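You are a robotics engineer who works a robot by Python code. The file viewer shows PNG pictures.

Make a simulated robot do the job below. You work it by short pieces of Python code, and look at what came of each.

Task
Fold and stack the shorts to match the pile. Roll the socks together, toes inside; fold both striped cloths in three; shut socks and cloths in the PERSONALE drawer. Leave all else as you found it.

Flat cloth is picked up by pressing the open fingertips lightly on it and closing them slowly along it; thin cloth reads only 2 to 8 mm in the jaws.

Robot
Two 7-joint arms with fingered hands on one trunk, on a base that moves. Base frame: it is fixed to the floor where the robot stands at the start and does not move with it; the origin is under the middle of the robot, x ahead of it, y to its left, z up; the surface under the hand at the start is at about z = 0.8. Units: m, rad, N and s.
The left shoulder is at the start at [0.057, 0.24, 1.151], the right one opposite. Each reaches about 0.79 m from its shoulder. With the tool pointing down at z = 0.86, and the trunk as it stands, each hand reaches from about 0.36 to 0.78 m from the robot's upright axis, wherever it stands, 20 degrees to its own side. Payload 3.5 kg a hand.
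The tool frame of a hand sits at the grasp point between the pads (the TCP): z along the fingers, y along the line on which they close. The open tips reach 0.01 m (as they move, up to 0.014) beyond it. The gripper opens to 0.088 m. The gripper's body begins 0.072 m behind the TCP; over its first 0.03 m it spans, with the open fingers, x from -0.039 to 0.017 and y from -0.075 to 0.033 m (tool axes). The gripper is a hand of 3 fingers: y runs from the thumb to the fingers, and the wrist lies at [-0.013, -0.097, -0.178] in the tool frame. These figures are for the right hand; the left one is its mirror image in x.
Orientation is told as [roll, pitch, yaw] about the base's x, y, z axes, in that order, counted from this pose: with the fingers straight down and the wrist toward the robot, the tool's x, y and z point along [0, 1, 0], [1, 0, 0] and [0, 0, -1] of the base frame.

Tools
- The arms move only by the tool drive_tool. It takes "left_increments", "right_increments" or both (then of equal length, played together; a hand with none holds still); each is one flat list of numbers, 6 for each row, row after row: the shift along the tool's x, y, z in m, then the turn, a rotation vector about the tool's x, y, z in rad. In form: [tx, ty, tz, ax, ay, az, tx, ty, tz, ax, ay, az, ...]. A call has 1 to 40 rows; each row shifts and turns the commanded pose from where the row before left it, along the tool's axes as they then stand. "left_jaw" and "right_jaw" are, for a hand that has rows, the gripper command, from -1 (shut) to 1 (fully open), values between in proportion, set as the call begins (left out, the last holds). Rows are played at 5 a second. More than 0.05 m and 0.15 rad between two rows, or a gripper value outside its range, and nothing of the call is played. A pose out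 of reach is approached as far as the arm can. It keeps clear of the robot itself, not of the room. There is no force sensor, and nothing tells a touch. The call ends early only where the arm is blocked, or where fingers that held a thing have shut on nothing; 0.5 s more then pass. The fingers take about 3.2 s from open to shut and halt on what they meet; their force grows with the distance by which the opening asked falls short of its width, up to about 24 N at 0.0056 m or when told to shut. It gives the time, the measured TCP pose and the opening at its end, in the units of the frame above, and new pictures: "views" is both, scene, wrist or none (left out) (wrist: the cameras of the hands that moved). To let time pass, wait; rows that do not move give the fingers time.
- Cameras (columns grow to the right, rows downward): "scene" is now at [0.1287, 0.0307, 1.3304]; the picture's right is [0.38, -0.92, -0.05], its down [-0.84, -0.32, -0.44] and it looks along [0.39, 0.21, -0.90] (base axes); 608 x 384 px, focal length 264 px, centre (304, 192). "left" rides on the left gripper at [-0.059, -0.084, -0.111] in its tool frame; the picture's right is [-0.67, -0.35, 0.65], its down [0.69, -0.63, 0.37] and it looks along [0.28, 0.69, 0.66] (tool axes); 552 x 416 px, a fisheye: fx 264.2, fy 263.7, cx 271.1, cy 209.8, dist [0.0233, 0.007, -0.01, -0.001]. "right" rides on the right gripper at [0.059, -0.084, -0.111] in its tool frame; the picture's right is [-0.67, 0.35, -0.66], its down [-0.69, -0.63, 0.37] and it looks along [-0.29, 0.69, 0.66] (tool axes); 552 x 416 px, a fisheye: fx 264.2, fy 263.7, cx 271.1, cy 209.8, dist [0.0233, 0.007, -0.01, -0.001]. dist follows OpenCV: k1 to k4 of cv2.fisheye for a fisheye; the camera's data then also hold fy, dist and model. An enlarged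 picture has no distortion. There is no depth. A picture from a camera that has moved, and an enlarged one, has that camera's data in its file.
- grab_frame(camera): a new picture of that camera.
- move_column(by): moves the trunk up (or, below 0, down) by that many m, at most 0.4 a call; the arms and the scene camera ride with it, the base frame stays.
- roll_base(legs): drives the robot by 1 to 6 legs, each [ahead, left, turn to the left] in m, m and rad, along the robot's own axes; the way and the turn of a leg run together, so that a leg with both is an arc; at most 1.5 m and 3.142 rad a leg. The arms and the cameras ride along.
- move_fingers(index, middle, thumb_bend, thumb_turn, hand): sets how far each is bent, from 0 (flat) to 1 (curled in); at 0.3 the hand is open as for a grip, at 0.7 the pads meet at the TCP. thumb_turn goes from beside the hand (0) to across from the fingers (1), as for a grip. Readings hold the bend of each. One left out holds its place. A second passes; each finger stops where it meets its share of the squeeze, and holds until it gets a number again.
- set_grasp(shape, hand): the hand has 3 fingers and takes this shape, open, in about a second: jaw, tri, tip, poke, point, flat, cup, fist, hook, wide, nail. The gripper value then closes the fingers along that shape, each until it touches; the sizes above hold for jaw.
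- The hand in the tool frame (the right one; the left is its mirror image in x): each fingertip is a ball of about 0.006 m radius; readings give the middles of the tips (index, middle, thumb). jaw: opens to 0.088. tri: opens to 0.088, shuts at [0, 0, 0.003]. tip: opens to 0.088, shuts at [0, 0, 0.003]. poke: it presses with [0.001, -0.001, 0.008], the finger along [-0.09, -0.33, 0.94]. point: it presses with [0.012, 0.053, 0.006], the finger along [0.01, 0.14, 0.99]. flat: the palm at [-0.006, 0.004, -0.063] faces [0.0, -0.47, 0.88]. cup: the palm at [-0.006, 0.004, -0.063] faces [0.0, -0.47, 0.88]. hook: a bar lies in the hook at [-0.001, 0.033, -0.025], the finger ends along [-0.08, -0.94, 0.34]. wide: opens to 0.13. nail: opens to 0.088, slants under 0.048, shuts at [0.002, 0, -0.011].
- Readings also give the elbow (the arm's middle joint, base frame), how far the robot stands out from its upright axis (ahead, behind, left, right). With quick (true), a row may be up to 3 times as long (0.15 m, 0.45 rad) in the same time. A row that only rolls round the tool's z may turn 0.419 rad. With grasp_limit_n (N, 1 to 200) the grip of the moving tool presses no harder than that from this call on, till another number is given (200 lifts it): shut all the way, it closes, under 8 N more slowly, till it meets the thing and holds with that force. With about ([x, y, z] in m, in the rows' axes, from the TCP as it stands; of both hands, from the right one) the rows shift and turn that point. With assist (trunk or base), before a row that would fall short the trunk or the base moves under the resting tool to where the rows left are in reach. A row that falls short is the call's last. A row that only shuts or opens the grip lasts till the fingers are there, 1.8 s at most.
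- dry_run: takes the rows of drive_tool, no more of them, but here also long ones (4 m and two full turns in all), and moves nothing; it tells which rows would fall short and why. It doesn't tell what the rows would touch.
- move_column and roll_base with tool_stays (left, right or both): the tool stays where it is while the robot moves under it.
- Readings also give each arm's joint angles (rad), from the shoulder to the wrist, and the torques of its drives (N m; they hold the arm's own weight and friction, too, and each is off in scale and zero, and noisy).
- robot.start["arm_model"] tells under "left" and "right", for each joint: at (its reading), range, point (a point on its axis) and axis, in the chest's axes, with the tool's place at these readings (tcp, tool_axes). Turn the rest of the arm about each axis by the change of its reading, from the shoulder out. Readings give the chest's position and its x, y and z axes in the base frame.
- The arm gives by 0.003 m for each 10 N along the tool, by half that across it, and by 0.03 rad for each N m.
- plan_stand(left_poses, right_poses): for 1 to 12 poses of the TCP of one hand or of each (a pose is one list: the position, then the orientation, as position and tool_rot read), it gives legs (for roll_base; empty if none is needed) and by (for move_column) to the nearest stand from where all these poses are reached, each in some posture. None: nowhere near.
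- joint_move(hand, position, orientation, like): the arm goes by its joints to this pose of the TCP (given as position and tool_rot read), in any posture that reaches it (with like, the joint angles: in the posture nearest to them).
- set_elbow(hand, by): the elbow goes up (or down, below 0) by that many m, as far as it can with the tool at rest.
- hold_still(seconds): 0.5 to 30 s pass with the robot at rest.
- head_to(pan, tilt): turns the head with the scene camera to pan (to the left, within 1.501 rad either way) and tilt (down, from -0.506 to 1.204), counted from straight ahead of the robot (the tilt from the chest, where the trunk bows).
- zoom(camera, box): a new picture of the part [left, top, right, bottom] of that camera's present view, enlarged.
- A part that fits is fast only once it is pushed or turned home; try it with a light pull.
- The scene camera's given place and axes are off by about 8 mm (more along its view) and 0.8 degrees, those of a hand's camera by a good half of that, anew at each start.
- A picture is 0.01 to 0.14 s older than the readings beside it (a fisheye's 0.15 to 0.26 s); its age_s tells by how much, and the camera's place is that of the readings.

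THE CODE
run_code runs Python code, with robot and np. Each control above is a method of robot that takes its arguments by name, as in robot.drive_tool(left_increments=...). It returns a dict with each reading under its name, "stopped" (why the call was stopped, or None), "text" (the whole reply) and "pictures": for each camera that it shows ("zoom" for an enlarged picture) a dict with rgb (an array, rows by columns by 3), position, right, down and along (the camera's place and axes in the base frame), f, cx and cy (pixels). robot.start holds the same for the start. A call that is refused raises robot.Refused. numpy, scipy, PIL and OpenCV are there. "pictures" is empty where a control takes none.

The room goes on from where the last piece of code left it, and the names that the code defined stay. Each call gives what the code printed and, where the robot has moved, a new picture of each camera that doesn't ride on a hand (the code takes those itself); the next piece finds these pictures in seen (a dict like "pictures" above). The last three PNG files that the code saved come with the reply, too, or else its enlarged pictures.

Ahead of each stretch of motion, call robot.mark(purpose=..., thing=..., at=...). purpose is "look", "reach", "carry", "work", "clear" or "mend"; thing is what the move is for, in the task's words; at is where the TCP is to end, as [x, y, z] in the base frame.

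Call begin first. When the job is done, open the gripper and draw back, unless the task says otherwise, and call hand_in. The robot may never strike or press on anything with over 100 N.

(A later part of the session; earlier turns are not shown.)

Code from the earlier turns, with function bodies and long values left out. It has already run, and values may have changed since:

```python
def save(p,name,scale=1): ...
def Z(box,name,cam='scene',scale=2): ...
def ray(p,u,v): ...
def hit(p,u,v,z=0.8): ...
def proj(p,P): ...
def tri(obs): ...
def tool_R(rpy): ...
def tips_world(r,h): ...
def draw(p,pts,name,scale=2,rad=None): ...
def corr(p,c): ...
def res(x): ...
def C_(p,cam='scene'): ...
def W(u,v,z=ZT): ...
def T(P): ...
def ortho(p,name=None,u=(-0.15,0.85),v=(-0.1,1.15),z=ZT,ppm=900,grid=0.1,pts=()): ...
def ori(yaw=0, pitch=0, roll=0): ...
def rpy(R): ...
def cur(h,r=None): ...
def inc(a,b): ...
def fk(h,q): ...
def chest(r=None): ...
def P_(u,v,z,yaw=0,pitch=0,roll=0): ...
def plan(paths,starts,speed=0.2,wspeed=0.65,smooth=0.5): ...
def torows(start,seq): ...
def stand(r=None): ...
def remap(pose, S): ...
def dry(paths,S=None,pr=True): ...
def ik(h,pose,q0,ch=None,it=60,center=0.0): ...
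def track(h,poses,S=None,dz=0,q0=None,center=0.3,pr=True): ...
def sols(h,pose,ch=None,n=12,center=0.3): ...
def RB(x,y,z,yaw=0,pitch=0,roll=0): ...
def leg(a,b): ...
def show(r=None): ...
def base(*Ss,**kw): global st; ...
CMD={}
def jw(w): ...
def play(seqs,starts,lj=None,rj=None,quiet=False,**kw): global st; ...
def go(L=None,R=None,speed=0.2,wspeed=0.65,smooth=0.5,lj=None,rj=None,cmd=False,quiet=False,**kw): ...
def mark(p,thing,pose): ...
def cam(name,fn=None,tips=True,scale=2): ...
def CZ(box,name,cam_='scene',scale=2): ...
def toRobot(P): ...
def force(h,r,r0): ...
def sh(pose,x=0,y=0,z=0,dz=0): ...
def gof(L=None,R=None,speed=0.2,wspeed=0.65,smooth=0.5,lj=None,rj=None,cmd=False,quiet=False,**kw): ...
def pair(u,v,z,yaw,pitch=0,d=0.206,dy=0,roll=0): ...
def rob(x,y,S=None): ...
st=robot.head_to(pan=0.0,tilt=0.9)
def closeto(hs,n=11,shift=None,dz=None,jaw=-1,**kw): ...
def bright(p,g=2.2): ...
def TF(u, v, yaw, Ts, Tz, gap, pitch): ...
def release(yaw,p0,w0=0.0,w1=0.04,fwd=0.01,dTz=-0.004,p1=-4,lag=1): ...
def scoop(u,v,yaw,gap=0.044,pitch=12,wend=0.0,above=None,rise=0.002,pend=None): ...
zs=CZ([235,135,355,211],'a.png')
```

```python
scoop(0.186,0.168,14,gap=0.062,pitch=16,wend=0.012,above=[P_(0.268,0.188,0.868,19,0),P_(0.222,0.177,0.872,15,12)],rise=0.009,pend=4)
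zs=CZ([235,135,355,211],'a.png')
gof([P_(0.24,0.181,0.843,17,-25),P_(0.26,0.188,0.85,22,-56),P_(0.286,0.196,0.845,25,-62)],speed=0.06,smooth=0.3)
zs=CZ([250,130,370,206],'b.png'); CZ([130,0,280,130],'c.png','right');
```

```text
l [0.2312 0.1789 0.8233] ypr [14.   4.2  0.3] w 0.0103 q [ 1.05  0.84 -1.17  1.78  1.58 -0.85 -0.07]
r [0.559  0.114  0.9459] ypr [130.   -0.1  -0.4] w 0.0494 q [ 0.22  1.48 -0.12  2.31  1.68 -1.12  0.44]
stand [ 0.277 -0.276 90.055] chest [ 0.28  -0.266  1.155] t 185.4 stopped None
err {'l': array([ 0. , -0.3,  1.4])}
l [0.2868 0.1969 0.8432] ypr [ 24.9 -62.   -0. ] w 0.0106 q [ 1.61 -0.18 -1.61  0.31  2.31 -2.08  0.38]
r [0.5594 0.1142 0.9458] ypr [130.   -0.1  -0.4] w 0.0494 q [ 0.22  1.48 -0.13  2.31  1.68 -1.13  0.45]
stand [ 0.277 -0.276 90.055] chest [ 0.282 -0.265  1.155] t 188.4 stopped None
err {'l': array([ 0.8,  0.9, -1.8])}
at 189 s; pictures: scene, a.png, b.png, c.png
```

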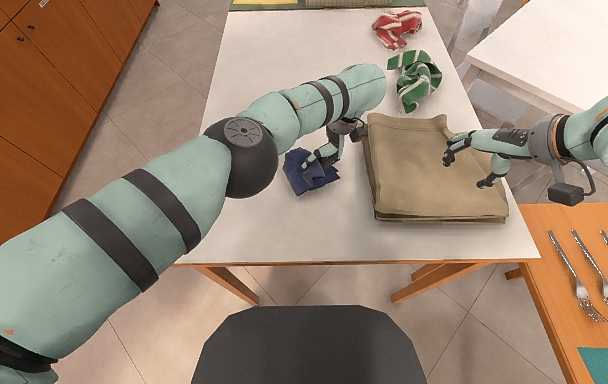

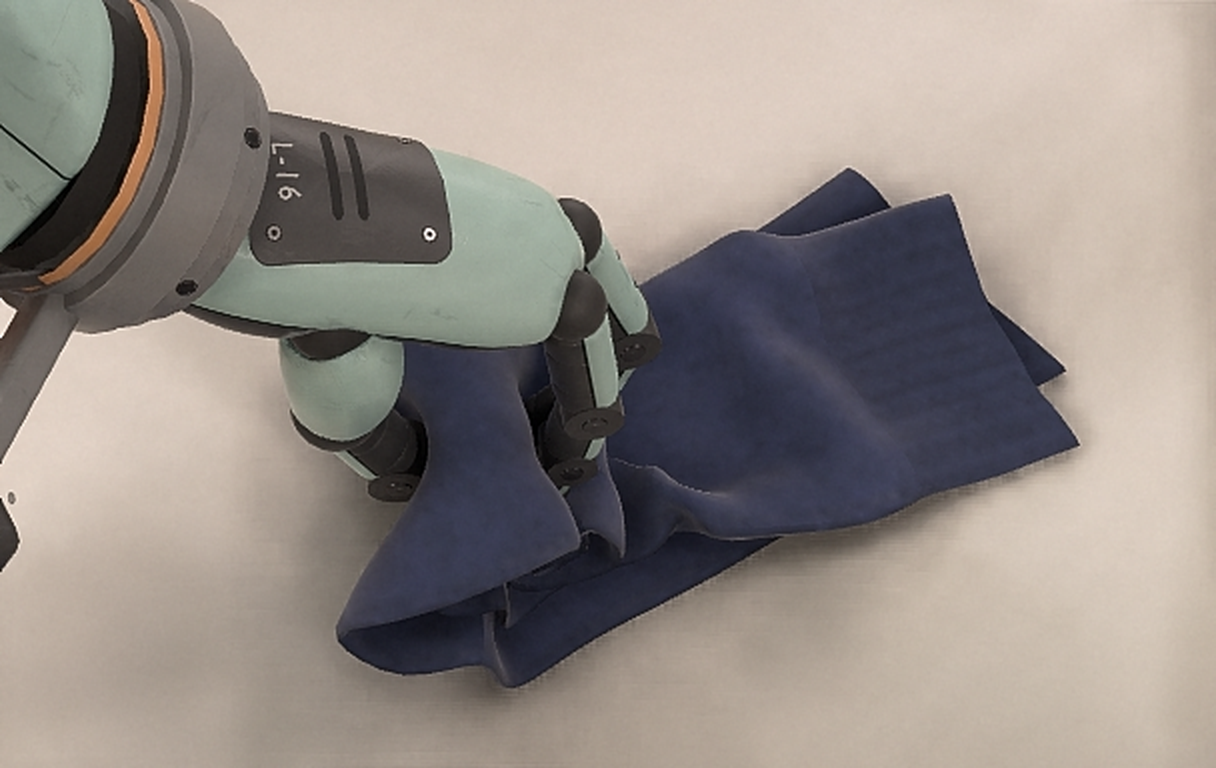

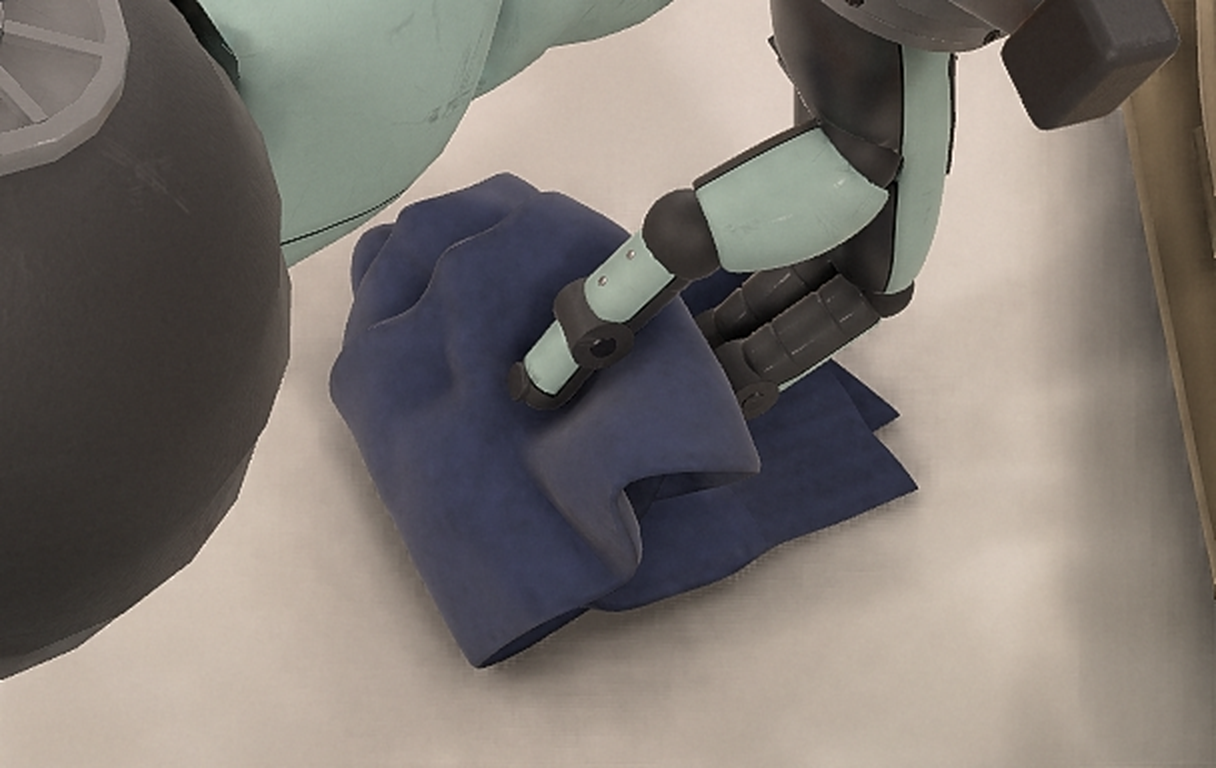

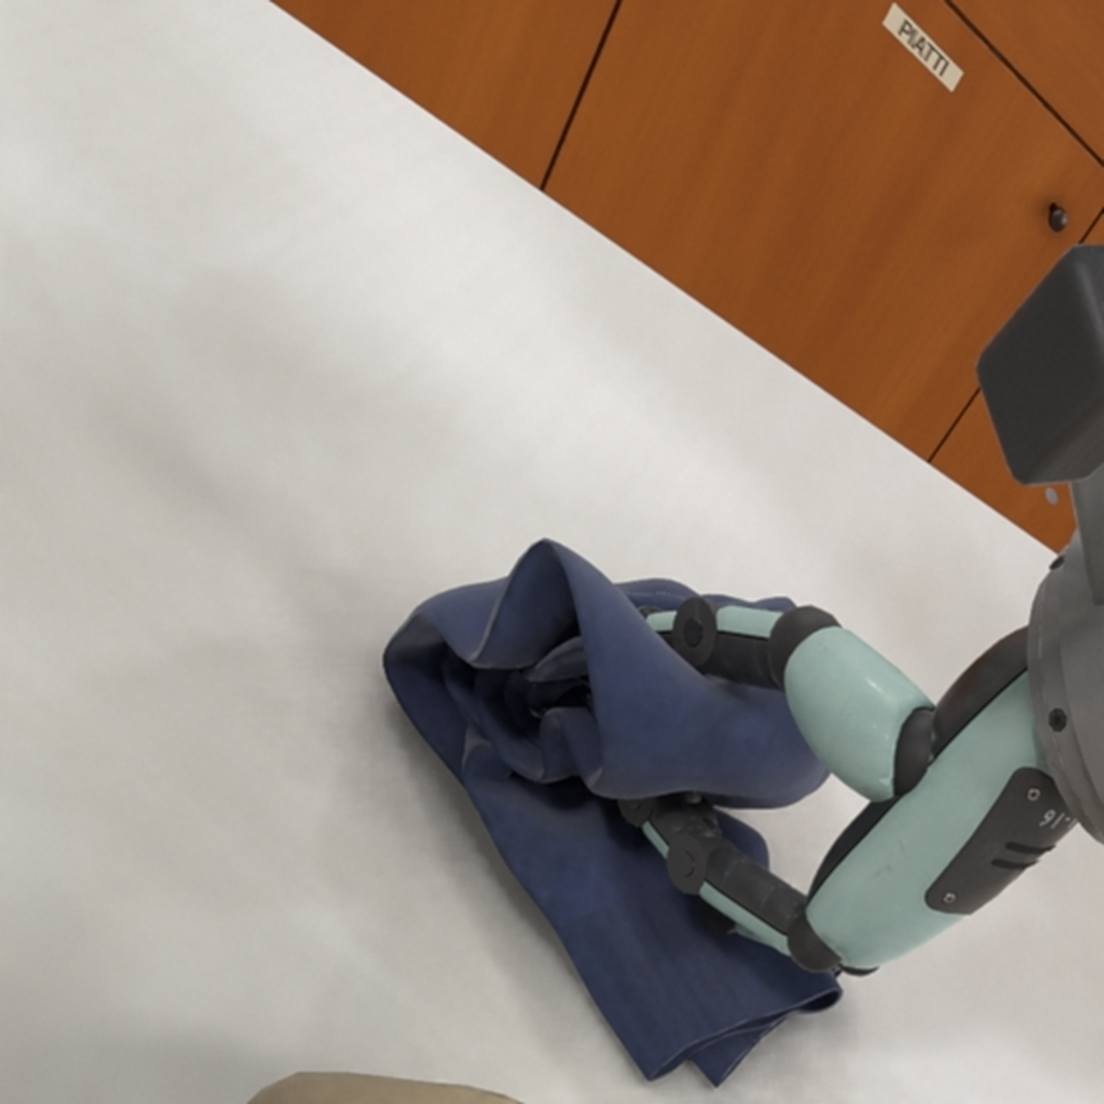

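```python
mark('clear','socks',P_(0.33,0.215,0.85))
release(25,-62,w0=0.011,w1=0.06,fwd=0.032,dTz=-0.008)
zs=CZ([250,130,370,206],'a.png'); CZ([130,0,280,130],'c.png','right'); CZ([180,150,420,390],'b.png','left');
```

```text
l [0.3388 0.2218 0.8464] ypr [25.  -4.1 -0.1] w 0.0578 q [ 1.4   0.5  -1.38  1.48  1.52 -0.95  0.42]
r [0.5592 0.1143 0.9458] ypr [130.   -0.1  -0.4] w 0.0494 q [ 0.22  1.48 -0.12  2.31  1.68 -1.12  0.44]
stand [ 0.277 -0.276 90.055] chest [ 0.281 -0.265  1.154] t 191.2 stopped None
err {'l': array([-1.8, -0.5,  0.4])}
at 191 s; pictures: scene, a.png, c.png, b.png
```

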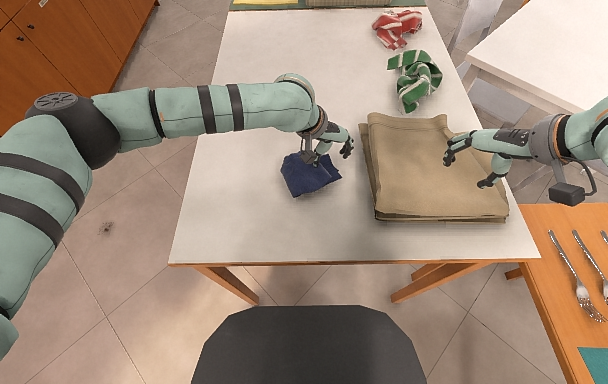

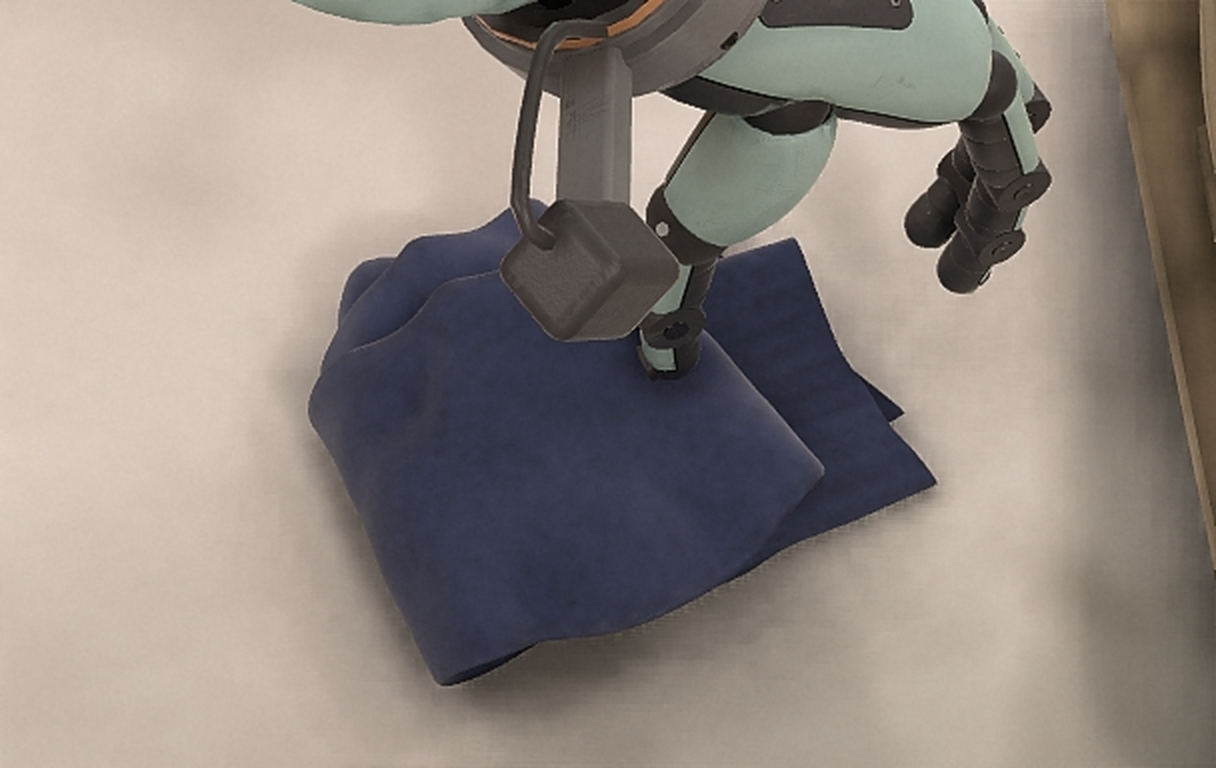

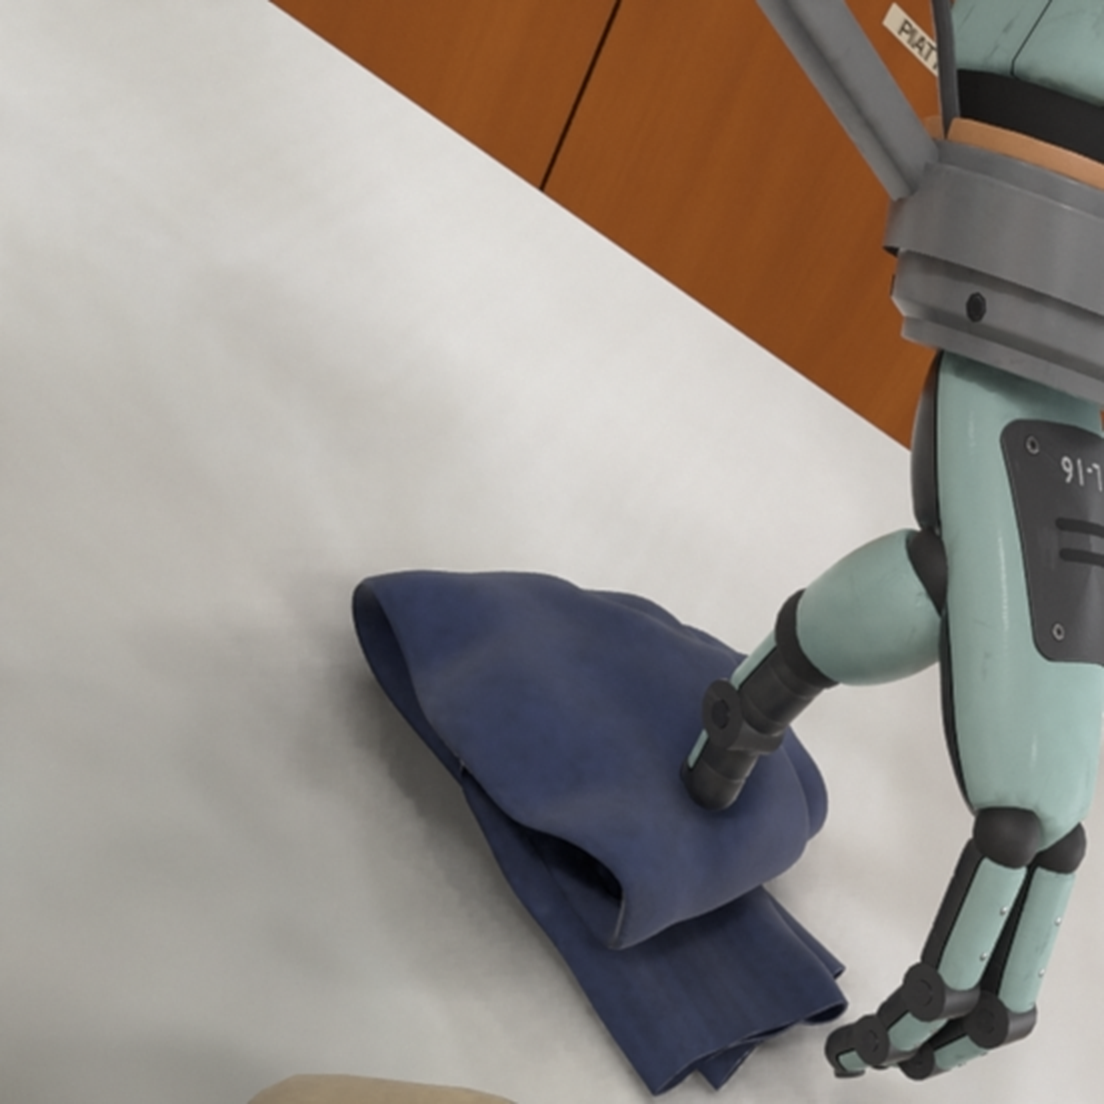

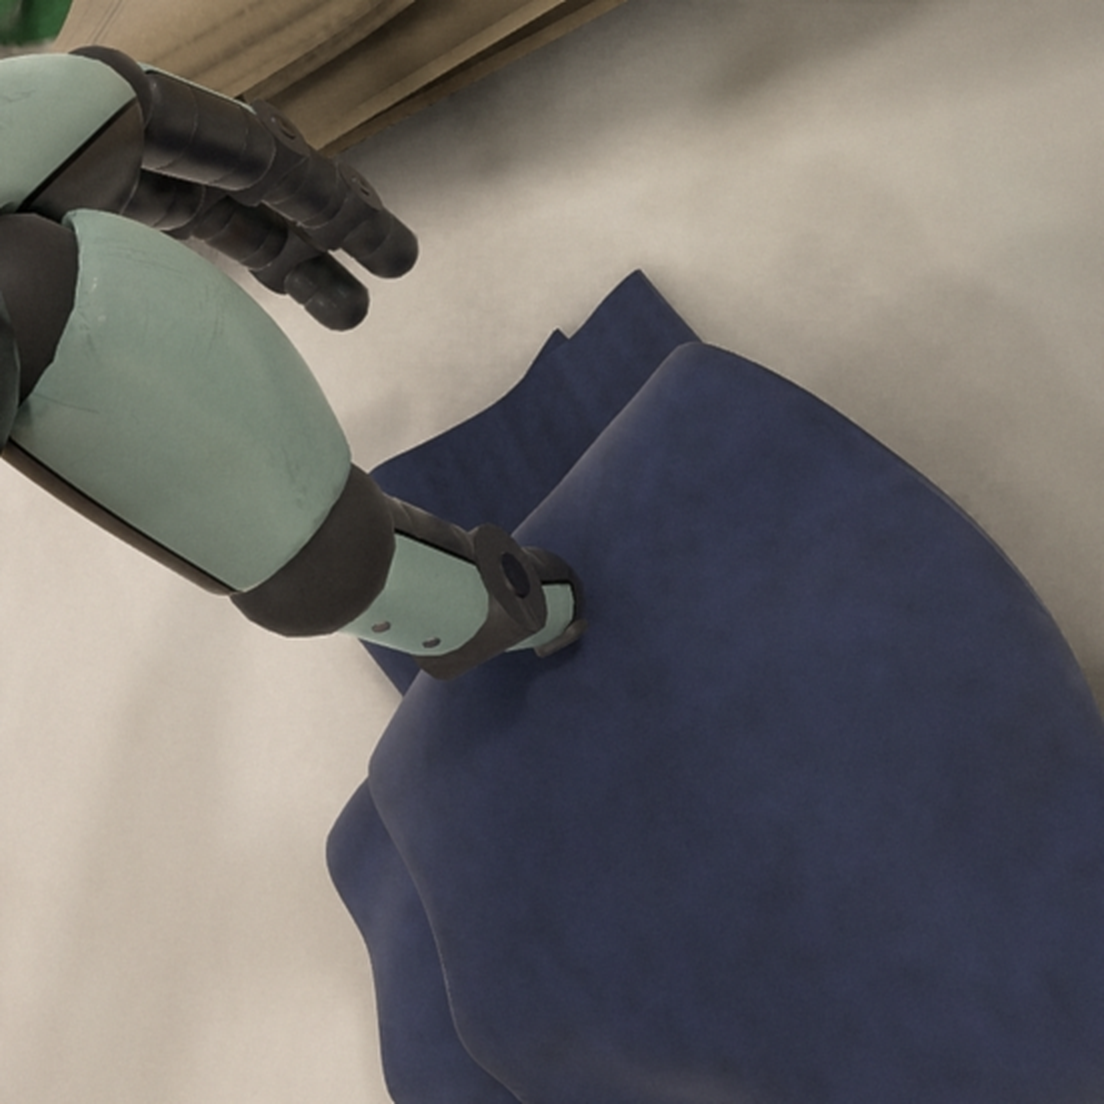

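```python
p=cam('scene','a.png')
pl=cam('left','b.png')
o=ortho(p,'c.png',u=(0.0,0.8),v=(0.0,1.0),z=0.8,ppm=1000,grid=0.1)
show()
import inspect
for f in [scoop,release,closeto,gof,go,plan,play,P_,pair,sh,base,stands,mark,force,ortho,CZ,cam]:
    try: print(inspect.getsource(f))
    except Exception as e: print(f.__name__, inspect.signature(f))
```

```text
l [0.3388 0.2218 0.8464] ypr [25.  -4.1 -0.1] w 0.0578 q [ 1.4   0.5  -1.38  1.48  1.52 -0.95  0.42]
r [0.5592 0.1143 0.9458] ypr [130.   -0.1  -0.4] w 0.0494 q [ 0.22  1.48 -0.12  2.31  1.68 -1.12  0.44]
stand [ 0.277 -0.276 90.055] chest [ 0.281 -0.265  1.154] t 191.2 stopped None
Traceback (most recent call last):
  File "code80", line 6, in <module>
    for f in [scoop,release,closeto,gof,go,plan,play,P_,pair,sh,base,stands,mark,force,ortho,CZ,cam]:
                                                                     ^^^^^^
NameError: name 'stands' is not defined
at 191 s; pictures: a.png, b.png, c.png
```

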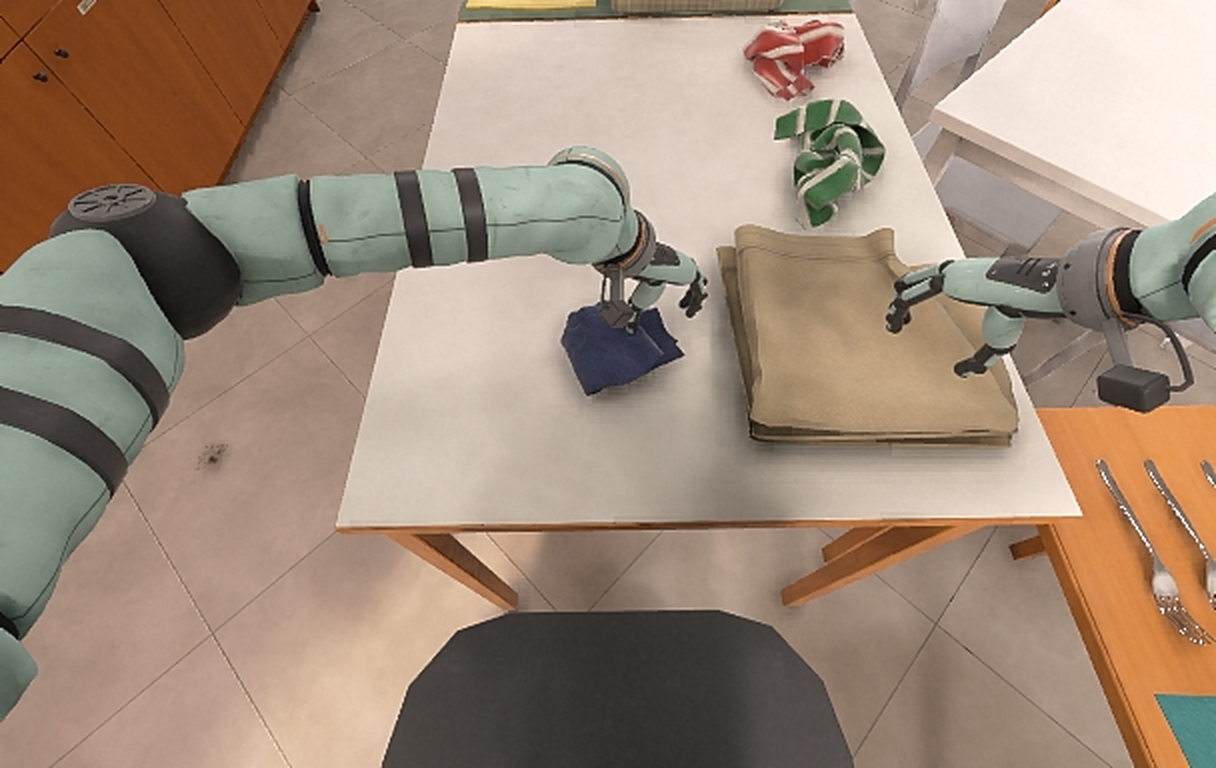

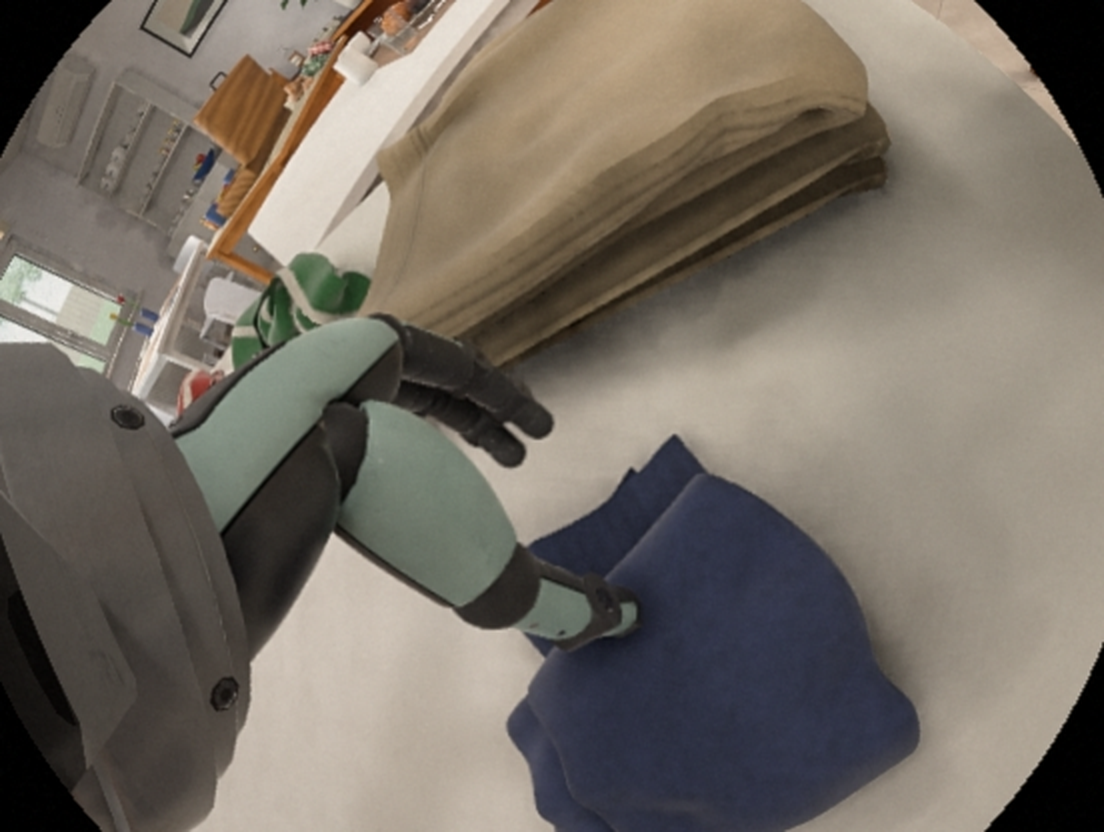

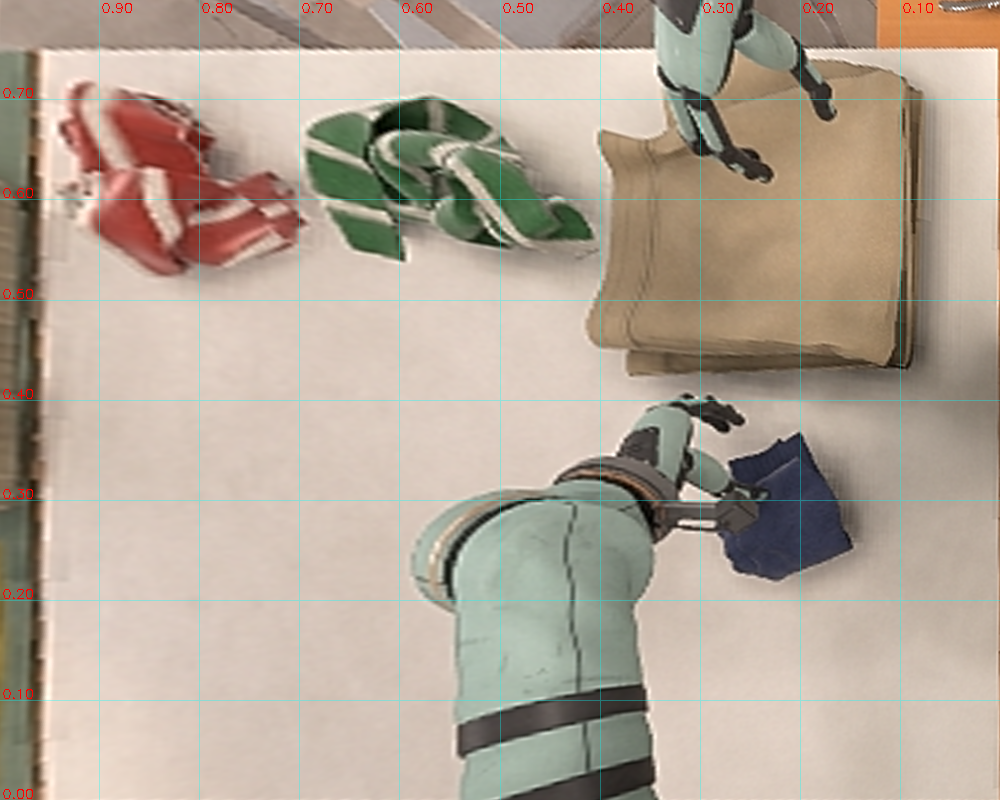

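```python
import types
z=CZ([260,125,370,215],'a.png','scene')
z2=CZ([230,180,490,416],'b.png','left')
pr=cam('right','c.png')
```

```text
save (p, name, scale=1)
Z (box, name, cam='scene', scale=2)
ray (p, u, v)
hit (p, u, v, z=0.8)
proj (p, P)
tri (obs)
tool_R (rpy)
tips_world (r, h)
draw (p, pts, name, scale=2, rad=None)
least_squares (fun, x0, jac='2-point', bounds=(-inf, inf), method='trf', ftol=1e-08, xtol=1e-08, gtol=1e-08, x_scale=None, loss='linear', f_scale=1.0, diff_step=None, tr_solver=None, tr_options=None, jac_sparsity=None, max_nfev=None, verbose=0, args=(), kwargs=None, callback=None, workers=None)
corr (p, c)
res (x)
C_ (p, cam='scene')
W (u, v, z=0.797)
T (P)
ortho (p, name=None, u=(-0.15, 0.85), v=(-0.1, 1.15), z=0.797, ppm=900, grid=0.1, pts=())
ori (yaw=0, pitch=0, roll=0)
rpy (R)
cur (h, r=None)
inc (a, b)
fk (h, q)
chest (r=None)
uniform_filter1d (input, size, axis=-1, output=None, mode='reflect', cval=0.0, origin=0)
torows (start, seq)
stand (r=None)
remap (pose, S)
dry (paths, S=None, pr=True)
ik (h, pose, q0, ch=None, it=60, center=0.0)
track (h, poses, S=None, dz=0, q0=None, center=0.3, pr=True)
sols (h, pose, ch=None, n=12, center=0.3)
RB (x, y, z, yaw=0, pitch=0, roll=0)
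leg (a, b)
show (r=None)
jw (w)
cam (name, fn=None, tips=True, scale=2)
CZ (box, name, cam_='scene', scale=2)
toRobot (P)
rob (x, y, S=None)
bright (p, g=2.2)
TF (u, v, yaw, Ts, Tz, gap, pitch)
at 191 s; pictures: a.png, b.png, c.png
```

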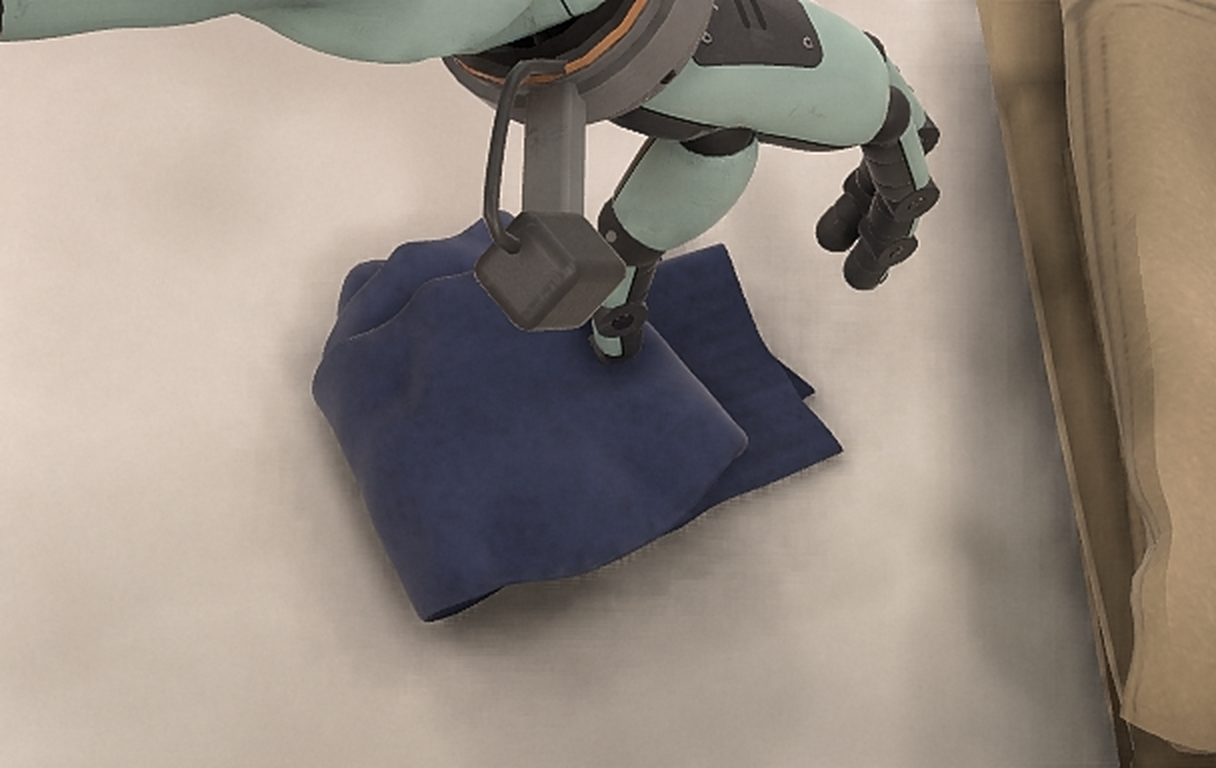

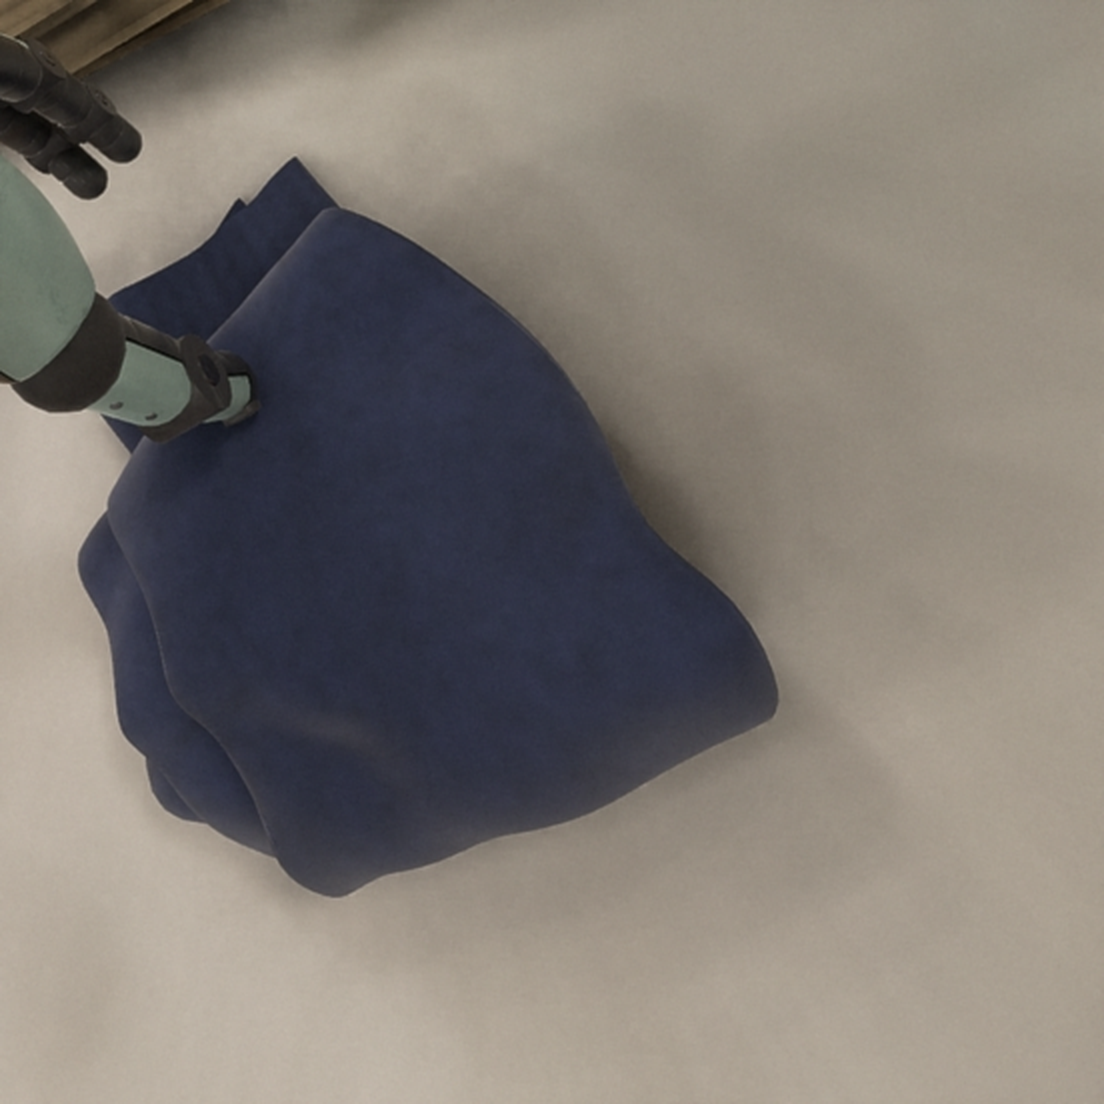

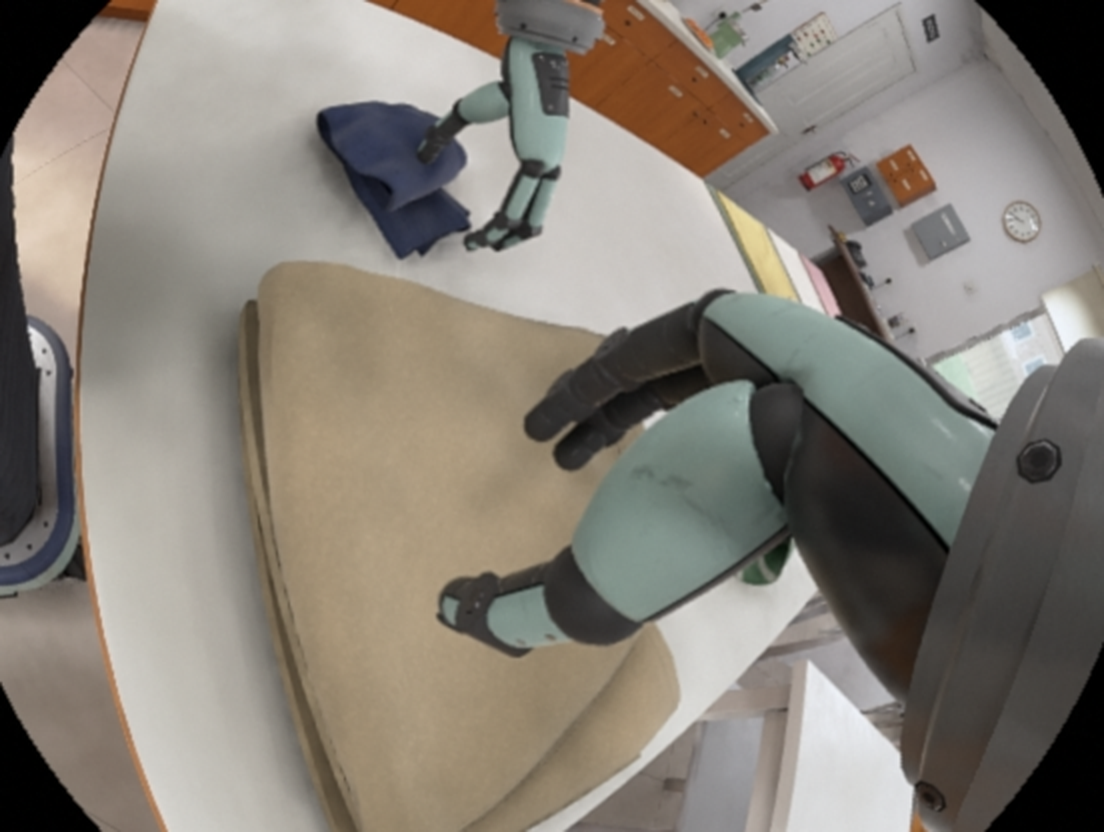

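```python
z3=CZ([145,35,255,140],'c.png','right')
```

```text
at 191 s; pictures: c.png
```

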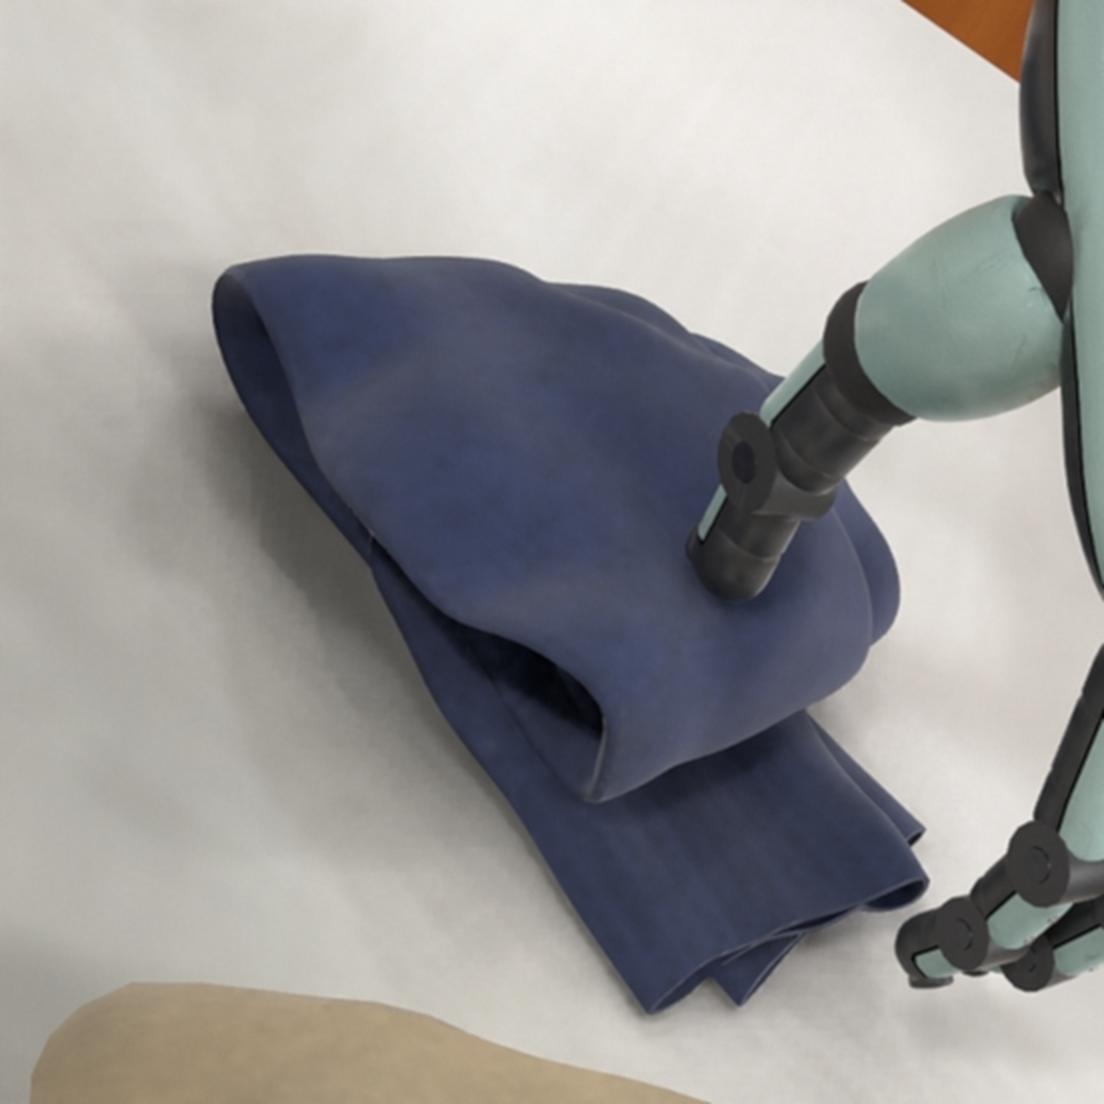

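```python
def tr(*obs):
    r=tri([(p,u/2,v/2) for p,u,v in obs])
    P=r[0] if isinstance(r,tuple) else r
    return T(P).round(3), (np.round(r[1],4) if isinstance(r,tuple) else None)
print('rear R',tr((z,428,620),(z2,778,705),(z3,215,295)))
print('front R',tr((z,746,440),(z2,335,208),(z3,595,797)))
print('cuff R',tr((z,843,450),(z2,296,157),(z3,652,1013)))
print('cuff2',tr((z,815,392),(z2,240,199),(z3,740,1003)))
print('cuff L',tr((z,723,244),(z3,925,880)))
print('rear L',tr((z,314,385),(z2,338,895)))
print('core L1',tr((z,352,268),(z2,165,800)))
print('core L2',tr((z,400,245),(z2,120,715)))
print('core L3',tr((z,498,211),(z2,80,560)))
print(T(tips_world(st,'left')).round(3))
```

```text
rear R (array([0.255, 0.141, 0.815]), array([0.0015, 0.0024, 0.0012]))
front R (array([0.342, 0.185, 0.825]), array([0.0039, 0.0026, 0.0025]))
cuff R (array([0.368, 0.198, 0.805]), array([0.0011, 0.0015, 0.0005]))
cuff2 (array([0.362, 0.217, 0.805]), array([0.001 , 0.0014, 0.0005]))
cuff L (array([0.336, 0.256, 0.821]), array([0.0004, 0.0004]))
rear L (array([0.22 , 0.221, 0.806]), array([0.0007, 0.0007]))
core L1 (array([0.23 , 0.256, 0.814]), array([0.0003, 0.0003]))
core L2 (array([0.245, 0.262, 0.818]), array([0.0016, 0.0016]))
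core L3 (array([0.274, 0.274, 0.818]), array([0.0019, 0.0019]))
[[0.373 0.233 0.841]
 [0.367 0.246 0.841]
 [0.306 0.207 0.847]]
at 191 s; pictures: none, as the robot has not moved
```

```python
yaw=25; gap=0.080; pit=18
a=np.radians(yaw); d=np.array([np.cos(a),np.sin(a)]); h0=(gap+0.012)/2
e=np.array([0.231,0.197]); c=e+d*(-0.012+h0*np.cos(np.radians(pit))); z0=0.8096+h0*np.sin(np.radians(pit))
mark('reach','socks',P_(*c,z0))
gof([P_(0.335,0.222,0.868,25,0),P_(0.30,0.215,0.882,25,10),P_(*c,z0+0.045,yaw,pit)],lj=jw(gap),speed=[0.06,0.1,0.1],smooth=0.4)
z=CZ([245,125,355,215],'a.png','scene')
pl=cam('left','b.png')
z3=CZ([130,25,250,140],'c.png','right')
```

```text
l [0.2605 0.2101 0.8689] ypr [25.3 18.2 -0.1] w 0.0797 q [ 1.11  0.88 -1.23  1.84  1.27 -0.52  0.23]
r [0.5591 0.1144 0.9457] ypr [130.   -0.1  -0.4] w 0.0494 q [ 0.22  1.48 -0.12  2.31  1.69 -1.12  0.44]
stand [ 0.277 -0.276 90.055] chest [ 0.28  -0.265  1.154] t 193.3 stopped None
err {'l': array([ 0.7, -0.3,  0.1])}
at 193 s; pictures: scene, a.png, b.png, c.png
```

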